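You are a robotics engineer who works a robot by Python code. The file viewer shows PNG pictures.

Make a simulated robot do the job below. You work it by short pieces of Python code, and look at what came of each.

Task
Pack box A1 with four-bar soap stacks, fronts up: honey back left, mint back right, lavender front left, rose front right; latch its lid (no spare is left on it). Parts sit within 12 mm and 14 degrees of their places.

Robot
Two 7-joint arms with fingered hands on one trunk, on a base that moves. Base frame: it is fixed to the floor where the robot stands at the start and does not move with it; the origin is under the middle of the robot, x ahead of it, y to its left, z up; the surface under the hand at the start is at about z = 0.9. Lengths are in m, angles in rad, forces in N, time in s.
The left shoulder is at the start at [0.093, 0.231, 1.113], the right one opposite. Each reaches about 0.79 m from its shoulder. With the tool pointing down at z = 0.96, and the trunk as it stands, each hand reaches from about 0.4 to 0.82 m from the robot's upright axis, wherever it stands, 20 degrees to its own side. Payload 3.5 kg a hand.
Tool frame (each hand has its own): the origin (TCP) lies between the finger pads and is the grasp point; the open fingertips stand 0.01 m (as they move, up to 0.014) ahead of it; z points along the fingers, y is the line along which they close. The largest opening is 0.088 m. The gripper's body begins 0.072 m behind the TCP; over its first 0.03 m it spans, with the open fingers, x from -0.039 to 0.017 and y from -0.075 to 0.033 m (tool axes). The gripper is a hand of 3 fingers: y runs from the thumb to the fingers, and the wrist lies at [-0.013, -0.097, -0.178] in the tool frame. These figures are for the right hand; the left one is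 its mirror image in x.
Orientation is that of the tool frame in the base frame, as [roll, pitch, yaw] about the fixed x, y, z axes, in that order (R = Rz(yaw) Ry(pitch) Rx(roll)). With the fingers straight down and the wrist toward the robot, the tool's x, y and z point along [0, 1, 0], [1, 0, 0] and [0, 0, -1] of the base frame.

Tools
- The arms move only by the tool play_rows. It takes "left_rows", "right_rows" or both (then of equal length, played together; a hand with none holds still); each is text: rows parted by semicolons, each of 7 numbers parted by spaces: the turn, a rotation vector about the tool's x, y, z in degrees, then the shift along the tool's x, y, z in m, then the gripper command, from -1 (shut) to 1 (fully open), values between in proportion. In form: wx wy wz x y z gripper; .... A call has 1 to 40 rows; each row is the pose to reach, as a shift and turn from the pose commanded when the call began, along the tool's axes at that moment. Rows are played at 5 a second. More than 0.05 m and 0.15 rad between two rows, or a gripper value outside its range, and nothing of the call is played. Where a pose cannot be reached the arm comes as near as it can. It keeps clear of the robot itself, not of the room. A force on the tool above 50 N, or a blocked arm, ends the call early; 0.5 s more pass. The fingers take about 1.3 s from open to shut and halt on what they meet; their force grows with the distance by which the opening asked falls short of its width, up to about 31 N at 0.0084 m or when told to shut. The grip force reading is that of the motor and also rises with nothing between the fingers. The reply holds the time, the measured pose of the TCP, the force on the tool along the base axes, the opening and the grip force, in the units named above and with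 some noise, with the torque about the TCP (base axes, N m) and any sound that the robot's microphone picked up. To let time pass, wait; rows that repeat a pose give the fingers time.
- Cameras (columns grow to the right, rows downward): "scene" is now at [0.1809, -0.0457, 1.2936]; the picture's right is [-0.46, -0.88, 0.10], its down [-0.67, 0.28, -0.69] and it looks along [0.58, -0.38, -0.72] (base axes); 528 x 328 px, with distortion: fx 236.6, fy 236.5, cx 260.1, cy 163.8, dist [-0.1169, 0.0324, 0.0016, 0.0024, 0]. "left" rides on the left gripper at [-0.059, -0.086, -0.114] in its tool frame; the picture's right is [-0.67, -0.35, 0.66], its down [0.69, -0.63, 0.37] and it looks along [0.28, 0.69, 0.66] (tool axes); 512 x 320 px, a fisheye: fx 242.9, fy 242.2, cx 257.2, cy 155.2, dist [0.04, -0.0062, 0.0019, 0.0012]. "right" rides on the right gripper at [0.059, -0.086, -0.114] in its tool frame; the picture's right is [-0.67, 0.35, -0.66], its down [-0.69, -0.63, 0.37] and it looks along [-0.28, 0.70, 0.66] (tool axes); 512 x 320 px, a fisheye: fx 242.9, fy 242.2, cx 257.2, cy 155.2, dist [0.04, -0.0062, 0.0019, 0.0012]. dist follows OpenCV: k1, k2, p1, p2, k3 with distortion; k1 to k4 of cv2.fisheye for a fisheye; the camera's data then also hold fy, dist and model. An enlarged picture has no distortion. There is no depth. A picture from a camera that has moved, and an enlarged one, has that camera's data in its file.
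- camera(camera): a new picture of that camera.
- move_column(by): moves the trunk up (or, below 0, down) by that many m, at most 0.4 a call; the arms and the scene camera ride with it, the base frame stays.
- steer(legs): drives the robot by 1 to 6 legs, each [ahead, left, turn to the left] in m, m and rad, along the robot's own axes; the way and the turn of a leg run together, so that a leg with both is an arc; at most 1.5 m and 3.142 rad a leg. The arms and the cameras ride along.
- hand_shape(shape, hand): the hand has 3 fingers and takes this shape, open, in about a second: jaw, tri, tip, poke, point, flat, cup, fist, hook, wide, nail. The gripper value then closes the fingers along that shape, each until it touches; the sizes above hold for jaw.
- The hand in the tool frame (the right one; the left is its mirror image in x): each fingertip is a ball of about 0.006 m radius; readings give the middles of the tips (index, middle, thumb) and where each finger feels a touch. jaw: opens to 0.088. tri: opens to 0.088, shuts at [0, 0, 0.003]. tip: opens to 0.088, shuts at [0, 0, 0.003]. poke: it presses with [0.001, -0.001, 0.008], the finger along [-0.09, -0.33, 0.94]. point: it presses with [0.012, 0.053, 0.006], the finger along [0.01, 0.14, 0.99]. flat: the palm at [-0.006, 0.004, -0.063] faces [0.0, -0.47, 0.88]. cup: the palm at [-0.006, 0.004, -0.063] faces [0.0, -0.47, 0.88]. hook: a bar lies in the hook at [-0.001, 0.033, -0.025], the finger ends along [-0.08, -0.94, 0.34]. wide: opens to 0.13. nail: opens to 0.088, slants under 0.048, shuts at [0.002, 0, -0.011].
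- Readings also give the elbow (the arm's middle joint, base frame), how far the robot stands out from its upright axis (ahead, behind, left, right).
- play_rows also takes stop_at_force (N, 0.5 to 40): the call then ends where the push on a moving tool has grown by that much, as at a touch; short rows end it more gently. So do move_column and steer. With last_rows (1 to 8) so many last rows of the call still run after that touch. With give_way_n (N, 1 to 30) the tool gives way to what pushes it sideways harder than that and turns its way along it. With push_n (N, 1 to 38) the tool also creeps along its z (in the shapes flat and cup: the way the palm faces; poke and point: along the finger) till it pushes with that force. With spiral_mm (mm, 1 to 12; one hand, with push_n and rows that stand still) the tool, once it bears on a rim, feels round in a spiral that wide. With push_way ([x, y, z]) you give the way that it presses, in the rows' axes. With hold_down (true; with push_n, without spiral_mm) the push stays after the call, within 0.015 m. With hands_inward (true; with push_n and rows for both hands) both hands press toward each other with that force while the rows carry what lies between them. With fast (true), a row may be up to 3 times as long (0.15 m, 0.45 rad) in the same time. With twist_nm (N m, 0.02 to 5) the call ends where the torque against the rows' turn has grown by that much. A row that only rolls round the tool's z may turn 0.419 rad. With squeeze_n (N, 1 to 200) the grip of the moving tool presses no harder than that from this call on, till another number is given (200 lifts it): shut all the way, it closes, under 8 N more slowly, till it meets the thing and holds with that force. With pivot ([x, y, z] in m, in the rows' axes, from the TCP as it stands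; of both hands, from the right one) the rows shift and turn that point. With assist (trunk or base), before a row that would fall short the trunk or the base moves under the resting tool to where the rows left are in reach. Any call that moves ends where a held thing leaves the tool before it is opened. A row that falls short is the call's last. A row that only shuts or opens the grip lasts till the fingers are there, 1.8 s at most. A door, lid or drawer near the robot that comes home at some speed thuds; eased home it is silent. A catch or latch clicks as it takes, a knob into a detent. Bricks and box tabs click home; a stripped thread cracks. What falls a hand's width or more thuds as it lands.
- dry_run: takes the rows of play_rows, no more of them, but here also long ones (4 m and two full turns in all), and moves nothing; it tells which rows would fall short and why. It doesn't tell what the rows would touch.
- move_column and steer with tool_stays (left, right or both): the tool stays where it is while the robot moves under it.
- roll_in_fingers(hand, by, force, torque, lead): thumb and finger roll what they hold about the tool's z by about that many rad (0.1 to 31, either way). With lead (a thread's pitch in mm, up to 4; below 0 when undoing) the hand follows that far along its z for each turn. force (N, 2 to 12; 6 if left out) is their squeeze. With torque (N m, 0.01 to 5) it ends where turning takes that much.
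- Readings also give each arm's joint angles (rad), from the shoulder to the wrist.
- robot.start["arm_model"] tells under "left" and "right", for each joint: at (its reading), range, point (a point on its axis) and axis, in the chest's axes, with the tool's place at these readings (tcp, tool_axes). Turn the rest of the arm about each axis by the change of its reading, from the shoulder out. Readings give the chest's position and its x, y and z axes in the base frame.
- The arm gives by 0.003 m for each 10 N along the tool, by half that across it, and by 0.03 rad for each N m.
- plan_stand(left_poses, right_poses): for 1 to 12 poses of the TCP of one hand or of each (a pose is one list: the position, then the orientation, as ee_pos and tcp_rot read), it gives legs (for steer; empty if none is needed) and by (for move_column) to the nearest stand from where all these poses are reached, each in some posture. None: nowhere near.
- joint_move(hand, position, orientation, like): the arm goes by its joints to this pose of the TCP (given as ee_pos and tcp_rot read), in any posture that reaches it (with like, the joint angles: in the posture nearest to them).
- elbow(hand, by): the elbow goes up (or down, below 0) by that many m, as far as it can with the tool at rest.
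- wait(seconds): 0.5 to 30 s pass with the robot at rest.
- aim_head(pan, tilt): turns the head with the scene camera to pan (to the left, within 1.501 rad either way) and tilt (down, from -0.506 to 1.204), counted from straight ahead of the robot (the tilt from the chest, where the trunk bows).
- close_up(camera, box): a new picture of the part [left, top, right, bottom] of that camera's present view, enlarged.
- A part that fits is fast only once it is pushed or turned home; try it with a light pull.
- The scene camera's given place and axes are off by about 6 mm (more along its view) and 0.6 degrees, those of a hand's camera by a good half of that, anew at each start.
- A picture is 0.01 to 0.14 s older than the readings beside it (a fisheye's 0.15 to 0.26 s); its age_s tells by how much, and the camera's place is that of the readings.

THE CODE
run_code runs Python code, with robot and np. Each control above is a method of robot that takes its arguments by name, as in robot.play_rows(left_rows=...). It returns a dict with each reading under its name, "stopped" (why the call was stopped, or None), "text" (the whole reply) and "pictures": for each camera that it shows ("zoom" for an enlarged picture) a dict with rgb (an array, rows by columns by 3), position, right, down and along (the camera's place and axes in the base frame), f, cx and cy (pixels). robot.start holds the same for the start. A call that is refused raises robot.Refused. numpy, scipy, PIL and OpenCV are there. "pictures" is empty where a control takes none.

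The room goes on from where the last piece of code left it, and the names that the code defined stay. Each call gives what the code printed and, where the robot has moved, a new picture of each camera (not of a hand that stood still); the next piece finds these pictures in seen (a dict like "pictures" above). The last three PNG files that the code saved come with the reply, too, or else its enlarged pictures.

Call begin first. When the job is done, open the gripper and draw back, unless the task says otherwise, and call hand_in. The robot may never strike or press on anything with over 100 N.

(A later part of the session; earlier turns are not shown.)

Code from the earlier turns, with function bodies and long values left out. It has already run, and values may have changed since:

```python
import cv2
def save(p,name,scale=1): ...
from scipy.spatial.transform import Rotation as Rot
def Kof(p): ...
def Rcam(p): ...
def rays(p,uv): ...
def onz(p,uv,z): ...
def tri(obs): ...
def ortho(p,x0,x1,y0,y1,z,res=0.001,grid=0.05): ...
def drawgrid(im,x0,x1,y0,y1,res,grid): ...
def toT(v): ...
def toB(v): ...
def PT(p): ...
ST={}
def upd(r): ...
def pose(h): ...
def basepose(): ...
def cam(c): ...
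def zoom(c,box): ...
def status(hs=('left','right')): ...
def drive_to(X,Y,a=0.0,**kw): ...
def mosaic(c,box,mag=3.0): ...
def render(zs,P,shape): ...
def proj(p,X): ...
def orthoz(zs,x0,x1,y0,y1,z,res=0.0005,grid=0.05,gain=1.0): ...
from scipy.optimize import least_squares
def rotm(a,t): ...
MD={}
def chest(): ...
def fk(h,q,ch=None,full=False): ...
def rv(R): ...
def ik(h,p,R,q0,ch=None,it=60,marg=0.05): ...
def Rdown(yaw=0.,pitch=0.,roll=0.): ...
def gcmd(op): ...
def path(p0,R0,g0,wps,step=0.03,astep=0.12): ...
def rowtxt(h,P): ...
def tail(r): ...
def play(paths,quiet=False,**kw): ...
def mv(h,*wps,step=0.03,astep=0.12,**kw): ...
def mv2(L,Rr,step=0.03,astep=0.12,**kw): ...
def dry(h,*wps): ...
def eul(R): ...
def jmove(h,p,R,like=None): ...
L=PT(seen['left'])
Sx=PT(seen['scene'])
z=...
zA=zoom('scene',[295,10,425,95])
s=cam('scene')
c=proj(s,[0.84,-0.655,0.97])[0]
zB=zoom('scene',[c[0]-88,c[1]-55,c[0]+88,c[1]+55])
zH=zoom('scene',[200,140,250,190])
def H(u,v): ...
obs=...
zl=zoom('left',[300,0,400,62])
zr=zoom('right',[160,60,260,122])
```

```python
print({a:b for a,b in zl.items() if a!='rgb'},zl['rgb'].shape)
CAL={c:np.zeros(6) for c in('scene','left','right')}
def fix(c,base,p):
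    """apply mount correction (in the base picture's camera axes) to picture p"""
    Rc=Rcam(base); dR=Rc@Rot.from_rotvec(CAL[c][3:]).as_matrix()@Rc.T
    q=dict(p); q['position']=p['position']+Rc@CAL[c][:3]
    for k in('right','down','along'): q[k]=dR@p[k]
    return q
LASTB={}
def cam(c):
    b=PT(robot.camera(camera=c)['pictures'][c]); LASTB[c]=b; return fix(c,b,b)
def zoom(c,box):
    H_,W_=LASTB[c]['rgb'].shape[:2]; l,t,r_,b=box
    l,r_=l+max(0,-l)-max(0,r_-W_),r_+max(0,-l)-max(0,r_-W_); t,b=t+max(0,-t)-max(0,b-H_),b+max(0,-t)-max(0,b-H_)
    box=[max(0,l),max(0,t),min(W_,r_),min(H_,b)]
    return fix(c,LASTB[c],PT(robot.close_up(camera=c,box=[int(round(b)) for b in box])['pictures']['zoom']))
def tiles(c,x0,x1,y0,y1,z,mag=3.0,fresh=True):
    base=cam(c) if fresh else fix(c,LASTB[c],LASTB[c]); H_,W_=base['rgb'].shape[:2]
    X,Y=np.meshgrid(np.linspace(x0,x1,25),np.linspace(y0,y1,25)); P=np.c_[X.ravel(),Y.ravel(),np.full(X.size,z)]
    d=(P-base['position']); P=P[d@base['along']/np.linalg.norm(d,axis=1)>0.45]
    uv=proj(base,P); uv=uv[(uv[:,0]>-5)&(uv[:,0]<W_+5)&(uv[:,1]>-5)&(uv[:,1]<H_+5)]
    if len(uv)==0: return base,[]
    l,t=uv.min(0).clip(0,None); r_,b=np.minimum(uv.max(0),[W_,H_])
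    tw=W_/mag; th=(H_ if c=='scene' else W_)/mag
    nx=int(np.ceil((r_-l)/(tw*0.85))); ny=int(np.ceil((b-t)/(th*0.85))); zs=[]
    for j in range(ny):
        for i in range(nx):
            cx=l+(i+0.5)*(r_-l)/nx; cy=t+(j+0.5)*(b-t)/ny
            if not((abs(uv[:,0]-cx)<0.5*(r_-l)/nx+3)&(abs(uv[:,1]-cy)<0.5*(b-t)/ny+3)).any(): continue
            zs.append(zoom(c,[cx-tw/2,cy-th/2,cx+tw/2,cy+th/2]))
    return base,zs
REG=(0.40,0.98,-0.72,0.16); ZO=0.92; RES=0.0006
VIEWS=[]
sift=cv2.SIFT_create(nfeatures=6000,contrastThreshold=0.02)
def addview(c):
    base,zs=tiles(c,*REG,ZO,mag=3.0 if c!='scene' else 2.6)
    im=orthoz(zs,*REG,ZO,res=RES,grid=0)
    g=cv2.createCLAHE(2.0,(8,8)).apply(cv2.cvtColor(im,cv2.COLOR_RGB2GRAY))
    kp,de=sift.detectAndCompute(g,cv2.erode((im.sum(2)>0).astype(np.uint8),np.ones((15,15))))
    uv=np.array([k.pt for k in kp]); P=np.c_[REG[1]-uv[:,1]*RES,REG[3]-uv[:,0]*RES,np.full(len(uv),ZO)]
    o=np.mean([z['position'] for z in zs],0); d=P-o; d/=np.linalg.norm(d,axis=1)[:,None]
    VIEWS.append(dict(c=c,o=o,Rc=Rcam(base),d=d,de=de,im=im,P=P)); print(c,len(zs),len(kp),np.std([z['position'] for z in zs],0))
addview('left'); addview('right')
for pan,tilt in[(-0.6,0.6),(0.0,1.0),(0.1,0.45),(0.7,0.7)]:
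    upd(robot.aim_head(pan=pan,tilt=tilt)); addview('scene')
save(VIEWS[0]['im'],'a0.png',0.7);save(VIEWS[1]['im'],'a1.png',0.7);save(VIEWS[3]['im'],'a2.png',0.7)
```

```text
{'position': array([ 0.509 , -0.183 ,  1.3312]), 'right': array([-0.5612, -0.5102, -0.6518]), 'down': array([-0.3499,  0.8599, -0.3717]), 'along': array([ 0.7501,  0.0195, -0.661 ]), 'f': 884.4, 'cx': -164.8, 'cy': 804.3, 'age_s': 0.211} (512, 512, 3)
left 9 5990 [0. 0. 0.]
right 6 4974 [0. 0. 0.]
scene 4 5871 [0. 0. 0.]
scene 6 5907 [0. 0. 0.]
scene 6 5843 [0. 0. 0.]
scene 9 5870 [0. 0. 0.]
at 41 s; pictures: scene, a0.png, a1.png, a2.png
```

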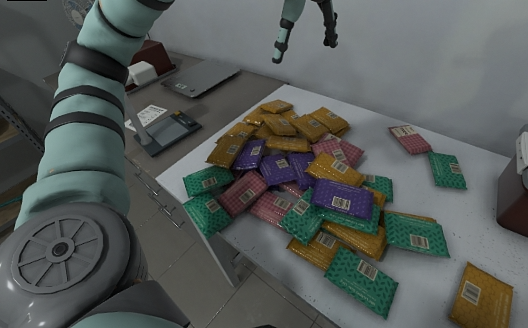

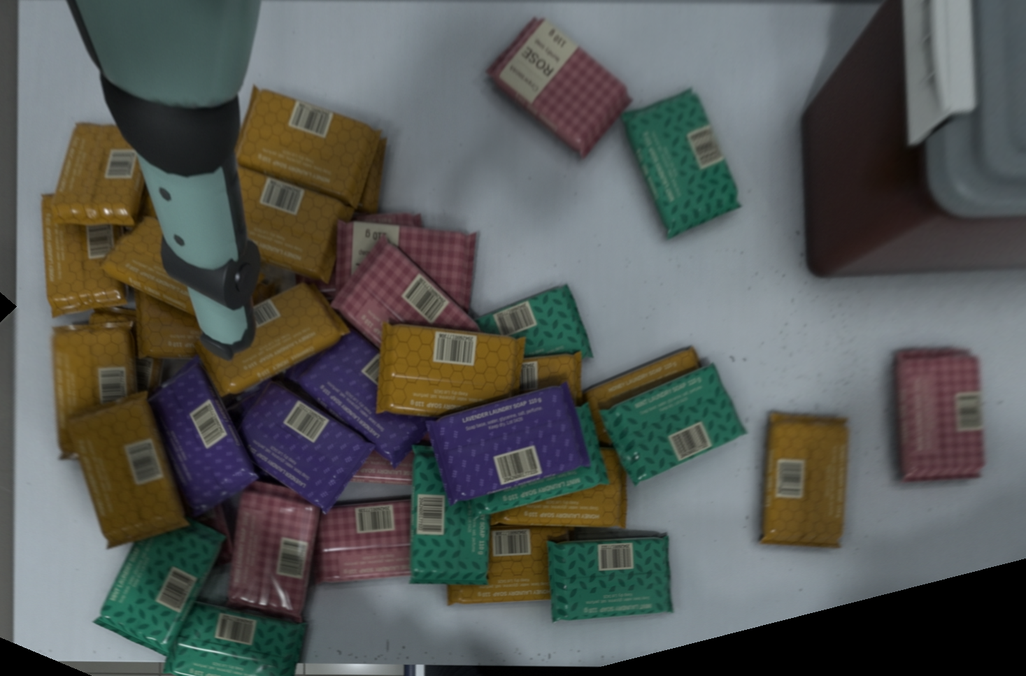

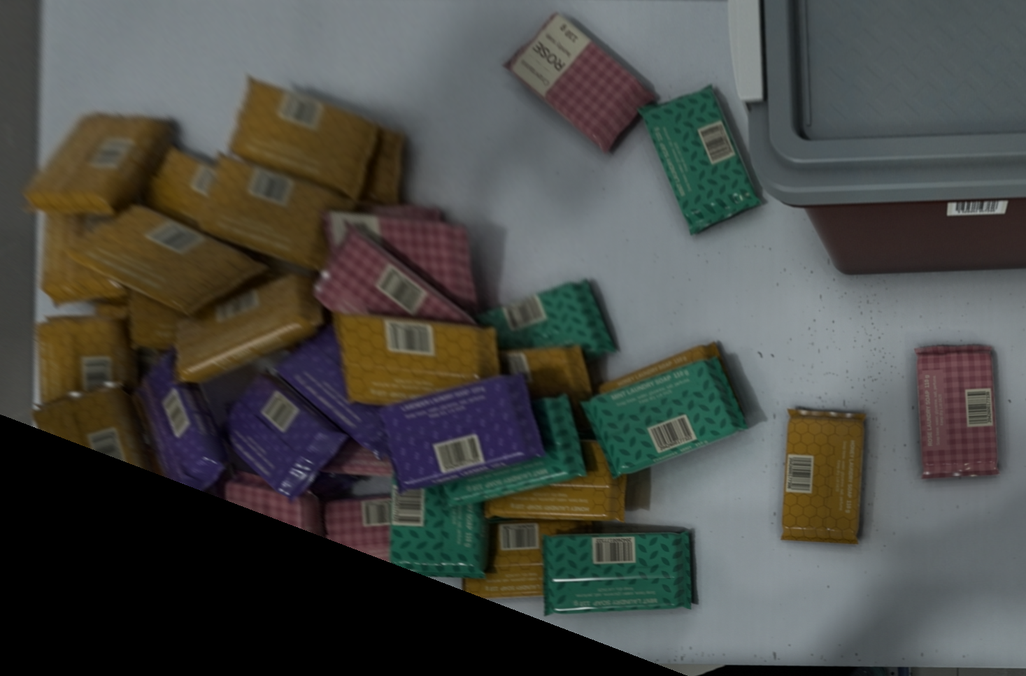

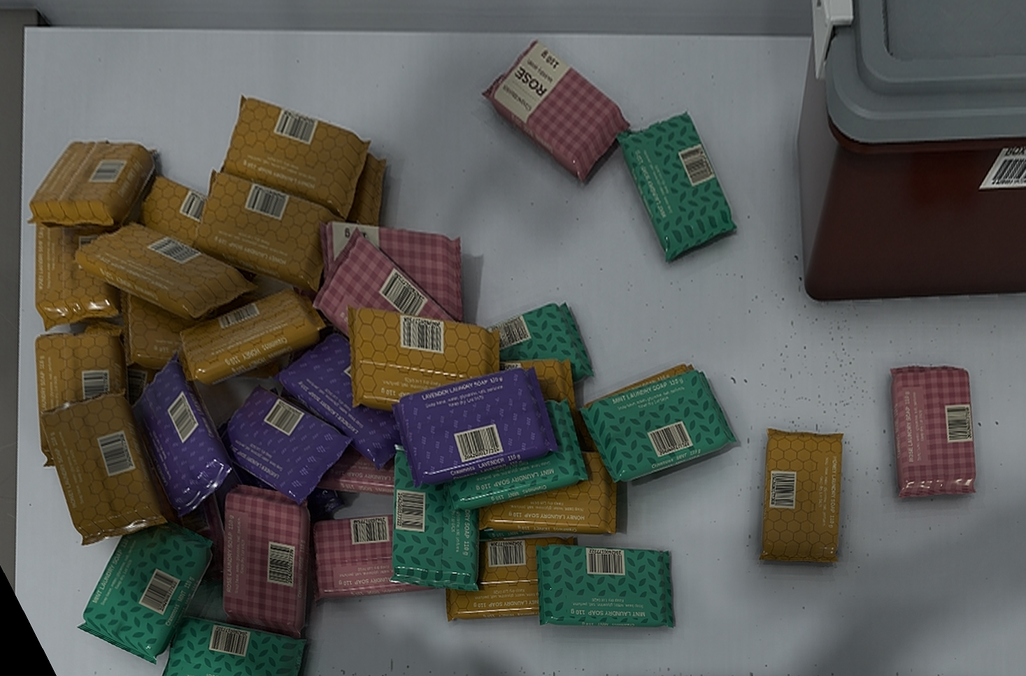

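```python
for L_,R_ in [(([0.62,0.02,1.16],Rdown(-55)),([0.62,-0.48,1.17],Rdown(45))),
              (([0.66,-0.10,1.15],Rdown(25)),([0.66,-0.45,1.22],Rdown(-10))),
              (([0.62,-0.05,1.22],Rdown(-10,20)),([0.60,-0.55,1.17],Rdown(75)))]:
    mv2([L_],[R_],quiet=True); upd(robot.wait(seconds=0.5)); addview('left'); addview('right')
status()
def match(a,b,gate=0.012):
    m=cv2.BFMatcher().knnMatch(a['de'],b['de'],k=2)
    m=np.array([(x.queryIdx,x.trainIdx) for x,y in m if x.distance<0.8*y.distance])
    if len(m)==0: return np.zeros((0,2),int),np.zeros((0,3))
    X,e=mid(a['o'],a['d'][m[:,0]],b['o'],b['d'][m[:,1]])
    ok=(np.abs(e)<gate)&(np.linalg.norm(a['P'][m[:,0]]-b['P'][m[:,1]],axis=1)<0.08)
    if np.linalg.norm(a['o']-b['o'])>0.12: ok&=(X[:,2]>0.86)&(X[:,2]<1.05)
    else: ok&=np.linalg.norm(a['P'][m[:,0]]-b['P'][m[:,1]],axis=1)<0.03
    return m[ok],X[ok]
def mid(o1,d1,o2,d2):
    n=np.cross(d1,d2); nn=np.linalg.norm(n,axis=1); w=o2-o1
    t1=(np.cross(w,d2)*n).sum(1)/nn**2; t2=(np.cross(w,d1)*n).sum(1)/nn**2
    return (o1+d1*t1[:,None]+o2+d2*t2[:,None])/2,(n@w)/nn
MM={}
for i in range(len(VIEWS)):
    for j in range(i+1,len(VIEWS)):
        MM[i,j]=match(VIEWS[i],VIEWS[j])
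print({k:len(v[0]) for k,v in MM.items()})
```

```text
!! right off by [-0.0011 -0.0101  0.0032] 0.025 rad
left 9 5998 [0. 0. 0.]
right 9 5974 [0. 0. 0.]
  !! left off by [-0.036   0.1099  0.0098] 1.280 rad
  !! right off by [-0.0415 -0.0389 -0.0464] 0.919 rad
left 9 5995 [0. 0. 0.]
right 9 5970 [0. 0. 0.]
left 9 5995 [0. 0. 0.]
right 9 5961 [0. 0. 0.]
left p [ 0.6209 -0.0482  1.2193] x [ 0.17  0.98 -0.  ] y [ 0.93 -0.16 -0.34] z [-0.34  0.06 -0.94] F [-0.7  0.3 -0.8] op 0.0877 gf 0.1 elb [0.383 0.081 1.256] q [ 1.71  1.47 -0.83  1.56  2.67 -2.41  1.31]
right p [ 0.6006 -0.5484  1.1711] x [-0.97  0.26 -0.  ] y [0.26 0.97 0.01] z [ 0.01  0.01 -1.  ] F [0.6 0.8 0.2] op 0.0876 gf 0.1 elb [ 0.375 -0.837  1.293] q [-1.01  2.42  1.61  1.69  2.76 -1.36 -0.15]
base [ 0.1633 -0.3945 -0.0025] chest [ 0.1772 -0.3958  1.1456] out [0.533, 0.247, 0.545, 0.512] trunk [-0.222, 0.232] t 49.6 stopped None
{(0, 1): 225, (0, 2): 183, (0, 3): 144, (0, 4): 170, (0, 5): 164, (0, 6): 347, (0, 7): 376, (0, 8): 424, (0, 9): 390, (0, 10): 1181, (0, 11): 289, (1, 2): 253, (1, 3): 140, (1, 4): 185, (1, 5): 108, (1, 6): 30, (1, 7): 1029, (1, 8): 34, (1, 9): 1048, (1, 10): 109, (1, 11): 1186, (2, 3): 615, (2, 4): 672, (2, 5): 470, (2, 6): 15, (2, 7): 306, (2, 8): 27, (2, 9): 324, (2, 10): 52, (2, 11): 194, (3, 4): 1461, (3, 5): 1171, (3, 6): 40, (3, 7): 183, (3, 8): 46, (3, 9): 196, (3, 10): 53, (3, 11): 132, (4, 5): 1243, (4, 6): 43, (4, 7): 224, (4, 8): 61, (4, 9): 244, (4, 10): 73, (4, 11): 155, (5, 6): 44, (5, 7): 167, (5, 8): 68, (5, 9): 184, (5, 10): 62, (5, 11): 76, (6, 7): 133, (6, 8): 3024, (6, 9): 110, (6, 10): 567, (6, 11): 45, (7, 8): 108, (7, 9): 3617, (7, 10): 232, (7, 11): 1388, (8, 9): 134, (8, 10): 635, (8, 11): 48, (9, 10): 240, (9, 11): 1317, (10, 11): 239}
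at 50 s; pictures: scene, right, left, 179_zoom.png, 180_zoom.png, 181_zoom.png
```

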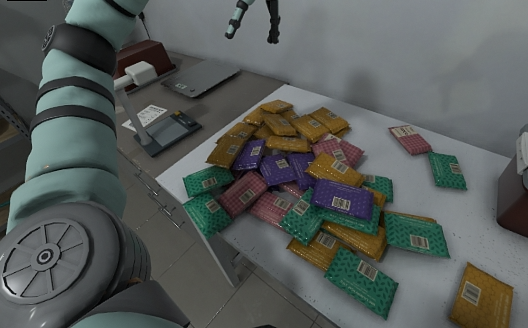

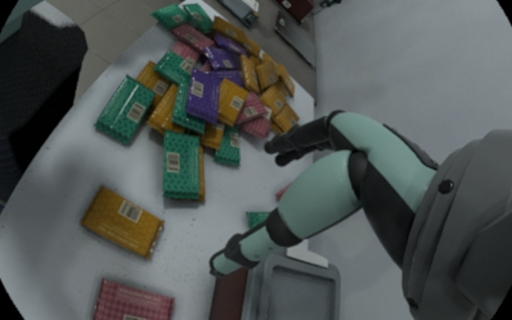

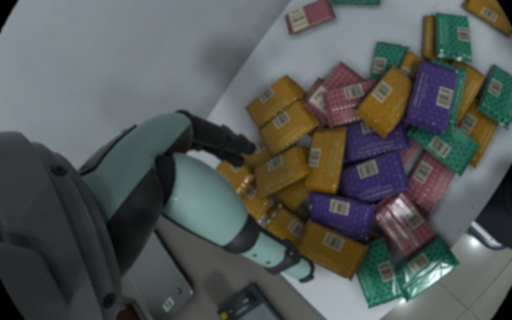

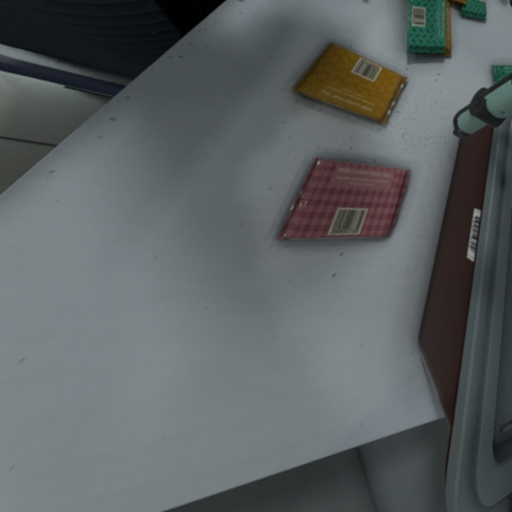

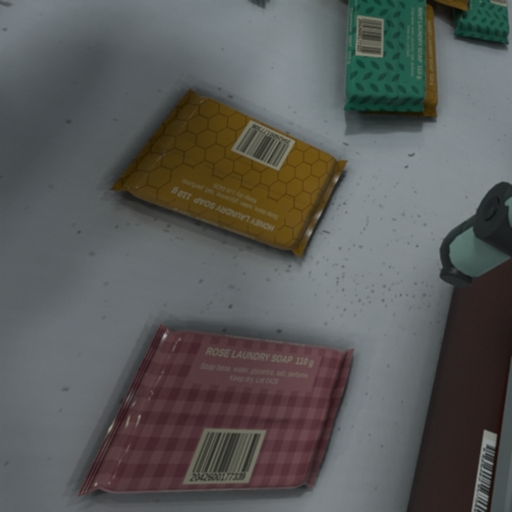

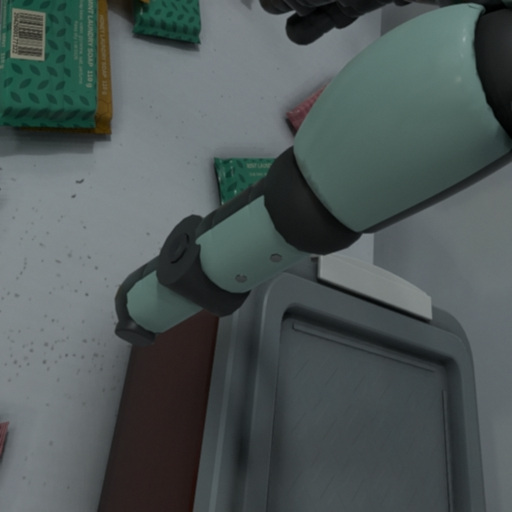

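```python
cs=['scene','left','right']; nV=len(VIEWS); rng=np.random.default_rng(0)
SEL={k:v[0][rng.permutation(len(v[0]))[:150]] for k,v in MM.items() if len(v[0])>=25}
def vp(x,i):
    V=VIEWS[i]; c=x[6*cs.index(V['c']):][:6]+x[18+6*i:][:6]
    return V['o']+V['Rc']@c[:3], V['Rc']@Rot.from_rotvec(c[3:]).as_matrix()@V['Rc'].T
def resid(x,prior=True):
    ps=[vp(x,i) for i in range(nV)]; out=[]
    for (i,j),m in SEL.items():
        d1=VIEWS[i]['d'][m[:,0]]@ps[i][1].T; d2=VIEWS[j]['d'][m[:,1]]@ps[j][1].T
        b=ps[j][0]-ps[i][0]; n=np.cross(b,d1); n2=np.cross(b,d2)
        out.append((n*d2).sum(1)/np.sqrt((n**2).sum(1)+(n2**2).sum(1))/0.0008)
    out=np.concatenate(out)
    if not prior: return out
    out=np.sign(out)*np.sqrt(np.log1p(out**2))*0.5
    sg=np.r_[[0.006]*3,[0.01]*3,([0.0035]*3+[0.006]*3)*2,([0.0005]*3+[0.0012]*3)*nV]
    return np.r_[out,x/sg]
x0=np.zeros(18+6*nV)
sol=least_squares(resid,x0,x_scale=0.001,max_nfev=60)
print(np.median(abs(resid(x0,False))),np.median(abs(resid(sol.x,False))))
print(sol.x[:18].reshape(3,6)*1000); print(sol.x[18:].reshape(-1,6)*1000)
print(np.sqrt(np.diag(np.linalg.inv(sol.jac.T@sol.jac)))[:18].reshape(3,6)*1000)
for i,c in enumerate(cs): CAL[c]=sol.x[6*i:6*i+6].copy()
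ps=[vp(sol.x,i) for i in range(nV)]; PTS=[]
for (i,j),(m,_) in MM.items():
    if len(m) and np.linalg.norm(ps[i][0]-ps[j][0])>0.15:
        X,e=mid(ps[i][0],VIEWS[i]['d'][m[:,0]]@ps[i][1].T,ps[j][0],VIEWS[j]['d'][m[:,1]]@ps[j][1].T); PTS.append(X[abs(e)<0.0007])
PTS=np.vstack(PTS); print(len(PTS))
for nm,(x,y,r_) in dict(honey=(0.57,-0.53,0.025),rose=(0.625,-0.65,0.025),mint=(0.845,-0.42,0.025),rose2=(0.91,-0.30,0.025),table=(0.68,-0.55,0.04),lav=(0.59,-0.255,0.02)).items():
    s=PTS[np.hypot(PTS[:,0]-x,PTS[:,1]-y)<r_]; print(nm,len(s),np.percentile(s[:,2],[25,50,75]) if len(s) else None)
```

```text
6.602822637222088 0.25510216836475125
[[ 5.3742 -0.3893  0.0291  9.2675  7.6317  2.4639]
 [-0.7008 -1.4096 -0.2462 -2.4808  0.4603  0.4994]
 [-5.219   1.5672 -5.0804  2.3968  4.4012 -4.1314]]
[[ 0.4039 -0.6326 -0.1588 -0.4085  0.5411  1.0678]
 [ 0.0213 -0.3267  0.1052  1.1686  0.5956 -0.7334]
 [-0.0299 -0.1183  0.0393 -0.4782  0.2843 -0.1629]
 [-0.0484 -0.0579 -0.0198  0.0962 -0.5669  0.4663]
 [ 0.0397  0.2489 -0.0435  0.544   0.3252 -0.4103]
 [ 0.0757 -0.0753  0.0241 -0.0289  0.0672  0.1422]
 [ 0.5617  0.4963  0.0666 -0.0699  0.4148 -0.5124]
 [-0.1664 -0.2757  0.2486 -0.5052 -1.2789  1.3823]
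 [-0.7116 -0.368  -0.0847  0.3007 -0.6257 -0.227 ]
 [-0.1093  0.656  -0.7569 -1.3206  1.1502  0.3149]
 [-0.2681  0.4758  0.1719  0.0787 -0.312  -0.3087]
 [ 0.1482 -0.022   0.2996  0.7529 -0.2916 -1.1289]]
[[0.488  0.8443 0.8211 1.137  1.1682 1.1196]
 [0.9169 0.6303 0.8712 1.2405 1.1707 1.1952]
 [0.8522 0.6904 0.7734 1.2086 1.1743 1.1536]]
7775
honey 94 [0.9132 0.9135 0.9139]
rose 236 [0.9136 0.9141 0.9143]
mint 181 [0.9136 0.914  0.9144]
rose2 300 [0.9136 0.914  0.9142]
table 133 [0.8982 0.8983 0.8985]
lav 140 [0.964  0.9643 0.9646]
at 50 s; pictures: none, as the robot has not moved
```

```python
ZT=0.8985
mv('right',([0.62,-0.62,1.20],Rdown(25)))
upd(robot.aim_head(pan=-0.35,tilt=0.5))
bs,zs=tiles('scene',0.72,0.99,-0.85,-0.47,1.02,mag=4.5)
br,zr=tiles('right',0.72,0.99,-0.85,-0.47,1.02,mag=3.5)
save(orthoz(zs,0.71,0.99,-0.86,-0.46,1.028,res=0.00033,grid=0.02,gain=1.4),'a0.png')
save(orthoz(zr,0.71,0.99,-0.86,-0.46,1.028,res=0.00033,grid=0.02,gain=1.4),'a1.png')
print(bs['position'],br['position'])
```

```text
> right joints allow a turn about the tool's z of: [1.047, -0.873]
[ 0.3189 -0.4344  1.3638] [ 0.5089 -0.6034  1.314 ]
at 53 s; pictures: scene, right, a0.png, a1.png
```

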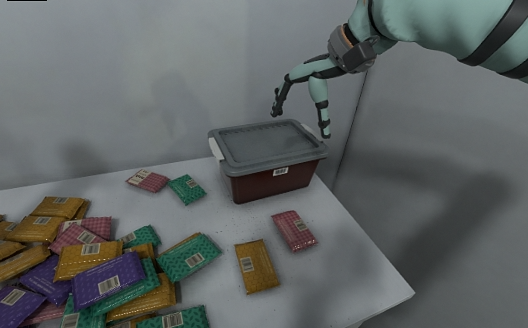

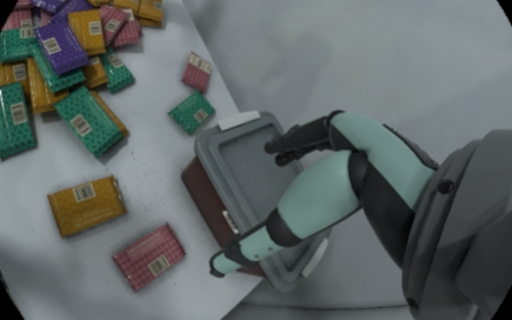

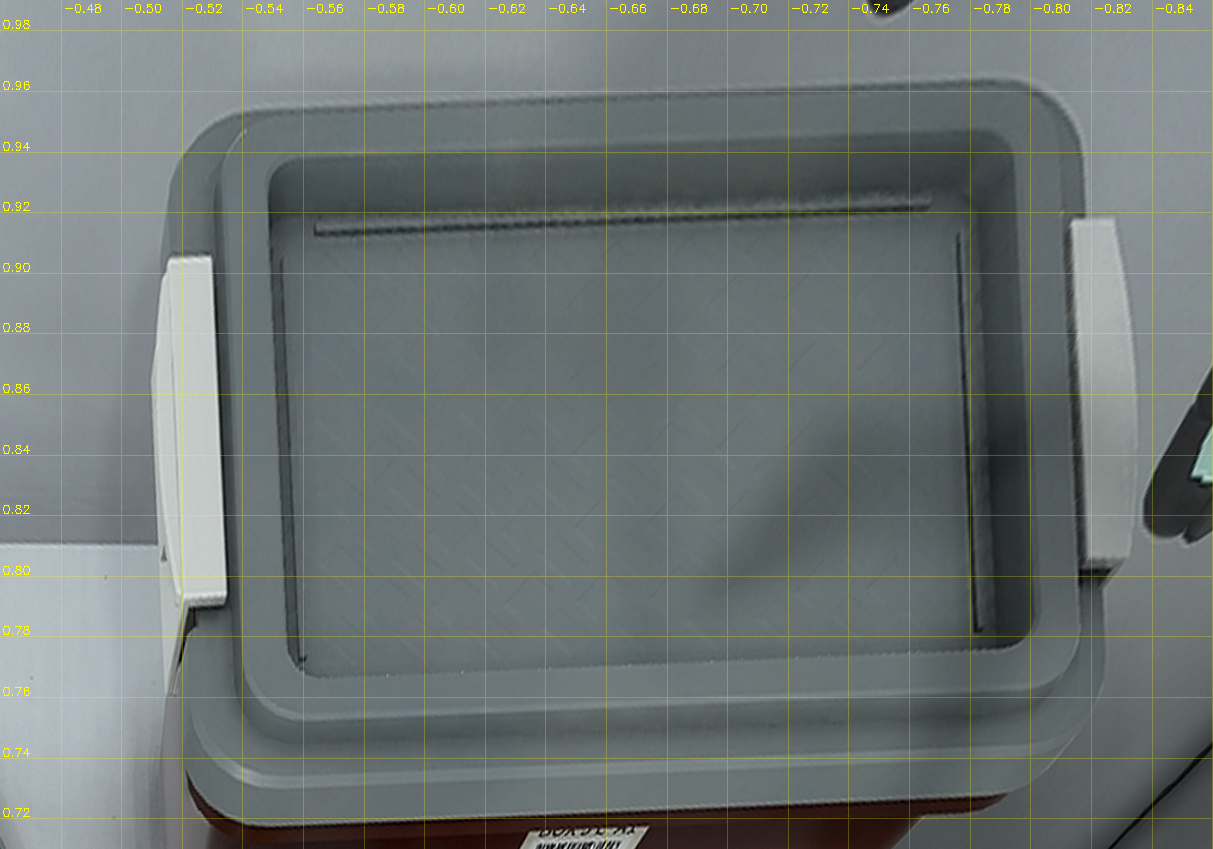

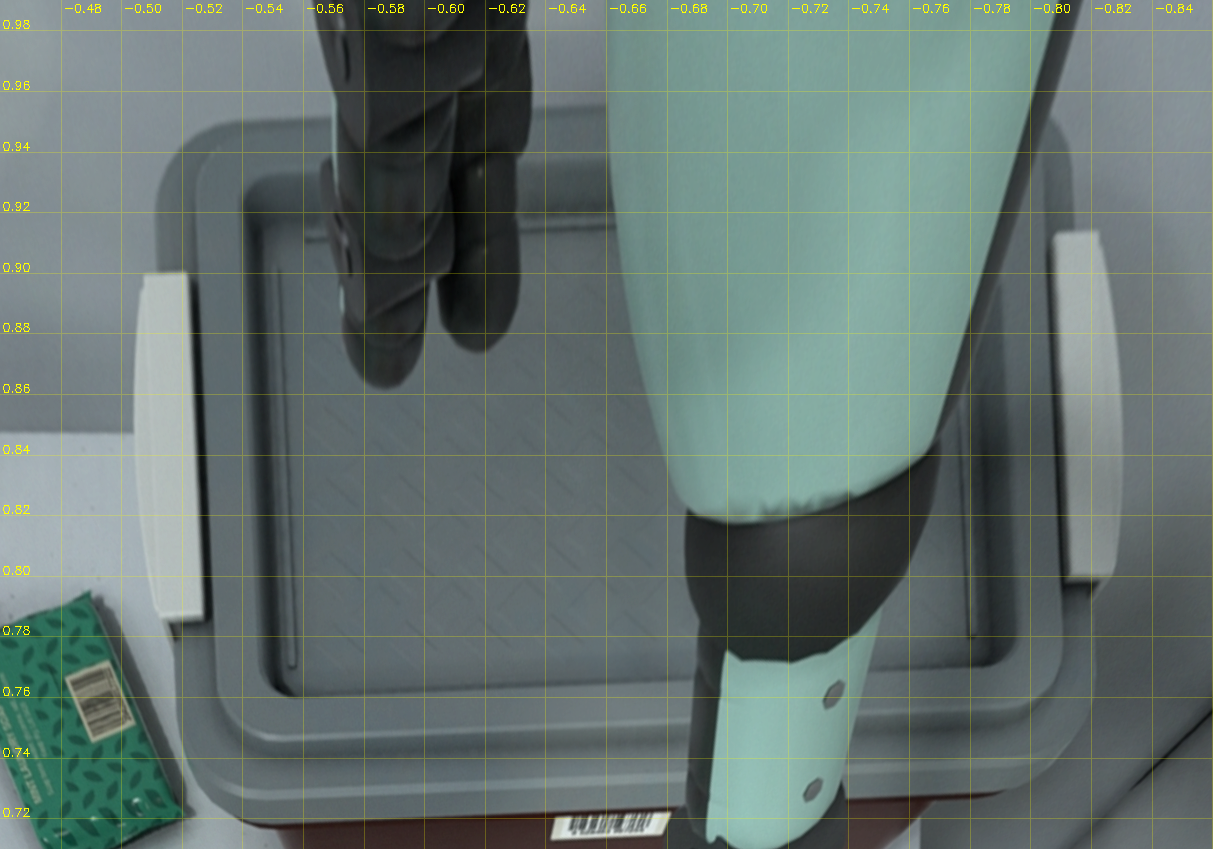

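```python
def otri(views,x1,y1,z,res,uvs):
    A=np.zeros((3,3));b=np.zeros(3);L=[]
    for o,(u,v) in zip(views,uvs):
        P=np.array([x1-v*res,y1-u*res,z]); d=(P-o)/np.linalg.norm(P-o); M=np.eye(3)-np.outer(d,d);A+=M;b+=M@o;L.append((M,o))
    X=np.linalg.solve(A,b); return X,round(float(max(np.linalg.norm(M@(X-o)) for M,o in L)),4)
F={}
for k,uv in dict(LBi=[(211,256),(187,272)],LFi=[(227,596),(204,617)],LBo=[(168,257),(144,274)],RBi=[(1071,219),(1054,234)],RBo=[(1114,218),(1098,231)],RFi=[(1087,558),(1067,577)],
    ribBL=[(316,229),(306,236)],ribLF=[(302,660),(292,666)],ribRF=[(980,629),(973,636)]).items():
    X,e=otri([bs['position'],br['position']],0.99,-0.46,1.028,0.00033,uv); F[k]=X; print(k,X,e)
print('ctr',(F['LBi']+F['LFi']+F['RBi']+F['RFi'])/4, 'yaw',np.degrees(np.arctan2(*( (F['RBi']+F['RFi']-F['LBi']-F['LFi'])[:2]*[1,-1]))))
def iks(h,p,R,ch=None,n=40,seed=0):
    rng=np.random.default_rng(seed); m=MD[h]; out=[]
    for i in range(n):
        q0=rng.uniform(m['rg'][:,0],m['rg'][:,1]) if i else np.array(ST[h+'_joint angles'])
        q,e=ik(h,np.array(p),R,q0,ch)
        if e<1e-3: out.append(q)
    return out
def marg(h,q): m=MD[h]['rg']; return float(np.minimum(q-m[:,0],m[:,1]-q).min())
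for h,p,R in[('right',[0.87,-0.67,0.92],Rdown(0)),('left',[0.65,-0.1,0.95],Rdown(0))]:
    for q in sorted(iks(h,p,R),key=lambda q:(q[5]>0,q[2])):
        print(h,q.round(2),round(marg(h,q),2),fk(h,q,full=True)[2][3].round(2))
```

```text
LBi [ 0.8812 -0.5257  1.0419] 0.0
LFi [ 0.7733 -0.5308  1.0419] 0.0003
LBo [ 0.8808 -0.5121  1.0419] 0.0001
RBi [ 0.8936 -0.7982  1.0415] 0.0
RBo [ 0.8953 -0.8125  1.0409] 0.0002
RFi [ 0.7838 -0.801   1.0433] 0.0002
ribBL [ 0.9034 -0.5619  1.0342] 0.0
ribLF [ 0.7647 -0.5574  1.0338] 0.0002
ribRF [ 0.7749 -0.7777  1.0335] 0.0
ctr [ 0.833  -0.6639  1.0422] yaw 2.4221888588734326
right [ 1.85  0.8  -2.23  0.99  2.14 -0.54  0.65] 0.33 [ 0.52 -0.73  1.22]
right [ 1.85  0.8  -2.22  0.99  2.12 -0.55  0.66] 0.35 [ 0.52 -0.73  1.22]
right [ 1.85  0.8  -2.21  0.99  2.12 -0.55  0.66] 0.35 [ 0.52 -0.73  1.22]
right [ 1.29  0.8  -0.9   0.99  1.34 -1.2   0.8 ] 0.96 [ 0.5  -0.77  1.09]
right [ 1.11  0.47 -0.1   0.98  0.86 -1.52  0.58] 0.87 [ 0.5  -0.71  1.02]
right [ 1.12  0.32  0.18  0.98  0.65 -1.58  0.46] 0.72 [ 0.5  -0.67  1.01]
right [ 1.12  0.32  0.18  0.98  0.65 -1.58  0.46] 0.72 [ 0.5  -0.67  1.01]
right [ 1.13  0.26  0.31  0.98  0.54 -1.59  0.39] 0.66 [ 0.5  -0.66  1.01]
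right [ 1.13  0.26  0.32  0.98  0.54 -1.59  0.39] 0.66 [ 0.5  -0.66  1.01]
right [ 1.14  0.24  0.34  0.98  0.52 -1.59  0.37] 0.64 [ 0.5  -0.65  1.01]
right [ 1.92  0.08  2.43  0.99 -1.25 -0.84 -0.65] 0.14 [ 0.53 -0.56  1.19]
right [ 1.75  0.86 -1.97  1.   -1.58  0.67 -2.73] 0.28 [ 0.51 -0.75  1.2 ]
right [ 1.7   0.87 -1.87  1.   -1.68  0.72 -2.73] 0.27 [ 0.51 -0.75  1.19]
right [ 1.34  0.83 -1.03  0.99 -2.36  1.14 -2.95] 0.05 [ 0.5  -0.77  1.11]
right [ 1.34  0.83 -1.02  0.99 -2.36  1.14 -2.95] 0.05 [ 0.5  -0.77  1.11]
right [ 1.34  0.83 -1.02  0.99 -2.36  1.14 -2.95] 0.05 [ 0.5  -0.77  1.11]
right [1.2  0.11 0.63 0.99 2.48 1.58 2.42] 0.38 [ 0.5  -0.62  1.02]
right [1.88 0.04 2.31 0.99 1.54 0.91 2.04] 0.26 [ 0.53 -0.55  1.17]
left [ 2.31  1.39 -2.52  2.14  1.08 -0.7   1.72] 0.05 [0.38 0.06 1.31]
left [ 2.31  1.39 -2.52  2.14  1.08 -0.7   1.72] 0.05 [0.38 0.06 1.31]
left [ 2.25  1.43 -2.44  2.15  1.11 -0.74  1.69] 0.13 [0.38 0.07 1.3 ]
left [ 0.9   1.45 -0.76  2.15  1.37 -1.37  1.42] 0.36 [0.35 0.12 1.14]
left [ 0.79  1.38 -0.6   2.14  1.39 -1.47  1.4 ] 0.37 [0.35 0.12 1.11]
left [ 0.56  0.45  0.17  2.13  1.37 -2.45  1.17] 0.39 [ 0.38 -0.04  0.91]
left [ 0.58  0.38  0.21  2.13  1.35 -2.51  1.14] 0.35 [ 0.38 -0.06  0.9 ]
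left [ 0.6   0.3   0.26  2.13  1.32 -2.57  1.1 ] 0.29 [ 0.38 -0.08  0.9 ]
left [ 0.62  0.23  0.31  2.13  1.28 -2.62  1.05] 0.25 [ 0.39 -0.1   0.89]
left [ 0.62  0.22  0.31  2.13  1.28 -2.62  1.05] 0.24 [ 0.39 -0.1   0.89]
left [-0.7   2.52  0.5   2.03  1.2  -0.54  1.66] 0.05 [0.37 0.03 1.32]
left [ 0.8  -0.16  0.62  2.14  0.86 -2.61  0.56] 0.25 [ 0.41 -0.22  0.91]
left [ 2.3  -0.16  2.51  2.14 -0.6  -1.23 -1.39] 0.05 [ 0.47 -0.33  1.26]
left [ 2.31 -0.16  2.52  2.14 -0.6  -1.22 -1.4 ] 0.05 [ 0.47 -0.33  1.26]
left [ 2.12  1.49 -2.26  2.15 -2.41  0.83 -1.95] 0.31 [0.38 0.08 1.28]
left [ 0.88  1.44 -0.73  2.15 -2.55  1.39 -2.52] 0.31 [0.35 0.12 1.13]
left [ 0.76  1.36 -0.56  2.14 -2.62  1.5  -2.62] 0.24 [0.35 0.12 1.1 ]
left [ 0.76  1.36 -0.56  2.14 -2.62  1.5  -2.63] 0.24 [0.35 0.12 1.1 ]
left [-0.7   2.52  0.5   2.03 -2.21  0.54 -1.76] 0.05 [0.37 0.03 1.32]
left [-0.7   2.52  0.5   2.03 -2.21  0.55 -1.76] 0.05 [0.37 0.03 1.32]
left [-0.7   2.52  0.5   2.03 -2.21  0.55 -1.76] 0.05 [0.37 0.03 1.32]
left [ 0.79 -0.14  0.61  2.14  1.86  2.63  1.57] 0.24 [ 0.41 -0.21  0.91]
left [ 2.25 -0.23  2.44  2.15  1.85  1.31  1.1 ] 0.13 [ 0.47 -0.34  1.24]
at 53 s; pictures: none, as the robot has not moved
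```

```python
BC=np.array([0.833,-0.664]); BY=2.4
def box(a,b,z):
    c,s=np.cos(np.radians(BY)),np.sin(np.radians(BY)); return np.array([BC[0]+c*a-s*b,BC[1]+s*a+c*b,z])
mv2([([0.62,-0.18,1.16],Rdown(-35))],[([0.64,-0.62,1.15],Rdown(10))])
status()
drive_to(0.155,-0.47,-0.15); status()
upd(robot.hand_shape(shape='poke',hand='left')); print(ST['left_fingertips'],ST['left_opening'])
for g in (0.75,0.6,0.5,0.3,0,-0.5,-1):
    mv('right',(None,None,g),(None,None,g)); print(g,ST['right_opening'],ST['right_fingertips'])
upd(robot.aim_head(pan=-0.15,tilt=0.5))
```

```text
> left joints allow a turn about the tool's z of: [1.047, -2.094] | right joints allow a turn about the tool's z of: [0.873, -1.047]
left p [ 0.6202 -0.1822  1.1612] x [0.58 0.82 0.  ] y [ 0.82 -0.58 -0.  ] z [ 0.  0. -1.] F [-0.8 -0.9 -0.6] op 0.0877 gf 0.1 elb [0.414 0.085 1.183] q [ 1.33  1.32 -0.44  2.    2.24 -1.86  1.  ]
right p [ 0.6415 -0.6203  1.1505] x [-0.18  0.98 -0.  ] y [ 0.98  0.18 -0.  ] z [-0. -0. -1.] F [-0.3  0.4 -0.3] op 0.0876 gf 0.0 elb [ 0.336 -0.847  1.311] q [-0.71  2.33  1.27  1.89  2.1  -1.29  1.14]
base [ 0.1633 -0.3945 -0.0025] chest [ 0.1784 -0.3961  1.1424] out [0.546, 0.247, 0.554, 0.527] trunk [-0.222, 0.232] t 54.7 stopped None
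left p [ 0.6331 -0.3266  1.1638] x [0.69 0.73 0.  ] y [ 0.73 -0.69 -0.  ] z [-0.  0. -1.] F [-0.4 -0.3  0.6] op 0.0877 gf 0.0 elb [ 0.464 -0.032  1.184] q [ 1.33  1.32 -0.44  2.    2.24 -1.86  1.  ]
right p [ 0.5896 -0.7646  1.1494] x [-0.03  1.    0.  ] y [ 1.    0.03 -0.  ] z [-0. -0. -1.] F [-0.4 -0.3  0.5] op 0.0876 gf 0.0 elb [ 0.257 -0.943  1.312] q [-0.71  2.33  1.27  1.89  2.1  -1.28  1.14]
base [ 0.1494 -0.4738 -0.1435] chest [ 0.1642 -0.4767  1.1425] out [0.546, 0.255, 0.553, 0.529] trunk [-0.219, 0.235] t 56.3 stopped None
[[-0.0014, 0.007, 0.0039], [0.008, -0.0021, -0.0356], [-0.0094, 0.0032, -0.0318]] 0.0001
  > right joints allow a turn about the tool's z of: [0.873, -1.047]
0.75 0.0781 [[0.0047, 0.0446, 0.0037], [-0.009, 0.0432, 0.003], [-0.0007, -0.0451, 0.0024]]
  > right joints allow a turn about the tool's z of: [0.873, -1.047]
0.6 0.0693 [[0.0048, 0.0398, 0.0043], [-0.0086, 0.0412, 0.0033], [-0.0002, -0.0399, 0.003]]
  > right joints allow a turn about the tool's z of: [0.873, -1.047]
0.5 0.0655 [[0.0047, 0.0387, 0.0041], [-0.0088, 0.039, 0.0027], [-0.0001, -0.038, 0.0027]]
  > right joints allow a turn about the tool's z of: [0.873, -1.047]
0.3 0.0582 [[0.0052, 0.0347, 0.004], [-0.0088, 0.0343, 0.0031], [-0.0009, -0.0352, 0.0029]]
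  > right joints allow a turn about the tool's z of: [0.873, -1.047]
0 0.0434 [[0.0042, 0.0277, 0.0038], [-0.0085, 0.0277, 0.0022], [-0.0005, -0.0273, 0.0017]]
  > right joints allow a turn about the tool's z of: [0.873, -1.047]
-0.5 0.0206 [[0.0052, 0.0158, 0.0028], [-0.0089, 0.0163, 0.0031], [0.0003, -0.0155, 0.0018]]
  > right joints allow a turn about the tool's z of: [0.873, -1.047]
-1 0.0 [[0.005, -0.0029, 0.0011], [-0.0098, 0.0008, 0.0012], [-0.0011, 0.0046, -0.001]]
at 68 s; pictures: scene, right, left
```

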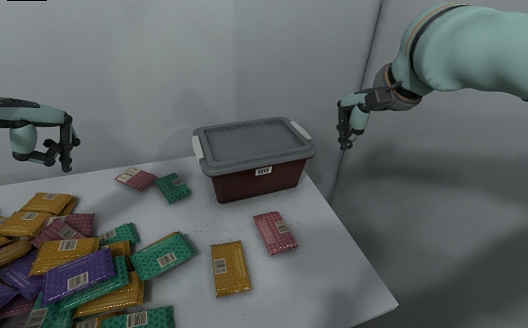

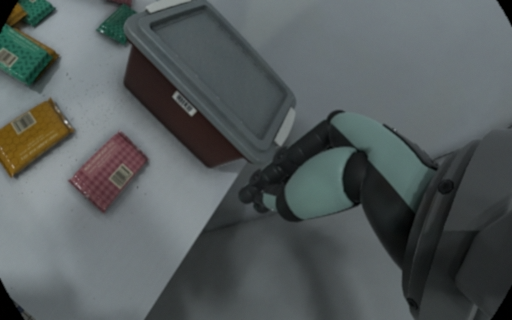

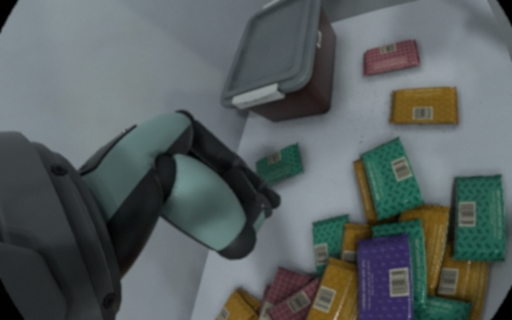

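```python
def tail(r):
    L=[l for l in r['text'].split('\n') if not any(l.startswith(k) for k in('time_s','left_','right_','trunk travel','robot x','stands out','chest ','head pan','at ','left joints allow','right joints allow'))]
    return ' | '.join(L)
def tips(h):
    p,R=pose(h); return p+np.array(ST[h+'_fingertips'])@R.T
def look(c,P,size=0.15,fresh=True):
    b=cam(c) if fresh else fix(c,LASTB[c],LASTB[c]); P=np.array(P,float); u,v=proj(b,P)[0]; d=np.linalg.norm(P-b['position'])
    w=size/d*b['f']
    if c=='scene': w*=1+((u-b['cx'])**2+(v-b['cy'])**2)/b['f']**2*0.5; h=w*328/528
    else: h=w
    return zoom(c,[u-w/2,v-h/2,u+w/2,v+h/2])
def overlay(z,pts=(),lines=(),balls=(),s=2,gain=1.3):
    im=cv2.resize(z['rgb'],None,fx=s,fy=s,interpolation=cv2.INTER_CUBIC); im=(im*gain).clip(0,255).astype(np.uint8)
    f=lambda P:((proj(z,P)+0.5)*s-0.5)
    for P in pts:
        u,v=f(P)[0]; cv2.drawMarker(im,(int(round(u)),int(round(v))),(255,0,0),cv2.MARKER_CROSS,10,1)
    for Ln in lines: cv2.polylines(im,[(f(Ln)*16).astype(np.int32)],False,(0,255,255),1,cv2.LINE_AA,4)
    for P in balls:
        u,v=f(P)[0]; d=(P-z['position'])@z['along']; cv2.circle(im,(int(u*16),int(v*16)),int(0.006/d*z['f']*s*16),(255,255,0),1,cv2.LINE_AA,4)
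    return im
mv('right',(None,None,1.0))
upd(robot.hand_shape(shape='poke',hand='right')); print(ST['right_fingertips'])
def Rpoke(h,yaw): return Rdown(yaw,-10)
Rl=Rpoke('left',-45); Rr=Rpoke('right',10)
print(Rl@np.array([0.09,-0.33,0.94]),Rr@np.array([-0.09,-0.33,0.94]))
def at_tip(h,P,R,i=0): return np.array(P)-R@np.array(ST[h+'_fingertips'][i])
mv2([([0.70,-0.42,1.12],Rl),(at_tip('left',box(0,0.1545,1.075),Rl),)],[([0.70,-0.72,1.12],Rr),(at_tip('right',box(0,-0.01,1.075),Rr),)])
status(); print(ST['left_fingertips'],ST['right_fingertips'],tips('left')[0],tips('right')[0])
z=look('scene',box(0,0.07,1.05),0.3); save(overlay(z,[F[k] for k in F],balls=[tips('left')[0],tips('right')[0]]),'a0.png')
z=look('left',box(0,0.15,1.05),0.13); save(overlay(z,[F[k] for k in F],balls=[tips('left')[0]]),'a1.png')
```

```text
[[0.0011, 0.0053, 0.0043], [-0.0064, -0.003, -0.0366], [0.0102, 0.0027, -0.0329]]
[-0.0507  0.178  -0.983 ] [-0.1437 -0.1167 -0.983 ]
  > right hand out of reach, approached as far as the arm can: row 5 (row 5: joint 2 at its end (1 is at the shoulder); short by 0.006 m and 0.017 rad)
  !! left off by [-0.1297  0.0917  0.0428] 0.008 rad
  !! right off by [-0.1342 -0.0463  0.0414] 0.012 rad
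left p [ 0.7009 -0.4179  1.1197] x [0.71 0.7  0.  ] y [ 0.69 -0.7   0.17] z [ 0.12 -0.12 -0.99] F [-0.6 -0.4 -0.3] op 0.0001 gf 0.1 elb [ 0.519 -0.103  1.122] q [ 1.29  0.98 -0.49  1.88  1.78 -1.69  0.91]
right p [ 0.6935 -0.7224  1.1197] x [-0.17  0.99 -0.  ] y [0.97 0.17 0.16] z [ 0.16  0.03 -0.99] F [-0.9 -0.1 -0.2] op 0.0001 gf 0.0 elb [ 0.334 -0.917  1.277] q [-1.08  2.55  1.51  1.65  1.78 -1.02  0.99]
base [ 0.1495 -0.4734 -0.1415] chest [ 0.1649 -0.4748  1.1407] out [0.612, 0.255, 0.496, 0.489] trunk [-0.219, 0.235] t 76.2 stopped None
[[-0.0025, 0.0003, 0.003], [0.0081, -0.0034, -0.0387], [-0.0054, -0.0022, -0.0349]] [[0.0018, 0.0003, 0.0033], [-0.007, -0.0028, -0.0394], [0.0055, -0.002, -0.0338]] [ 0.6997 -0.4203  1.1168] [ 0.694  -0.7205  1.1165]
at 76 s; pictures: scene, right, left, a0.png, a1.png
```

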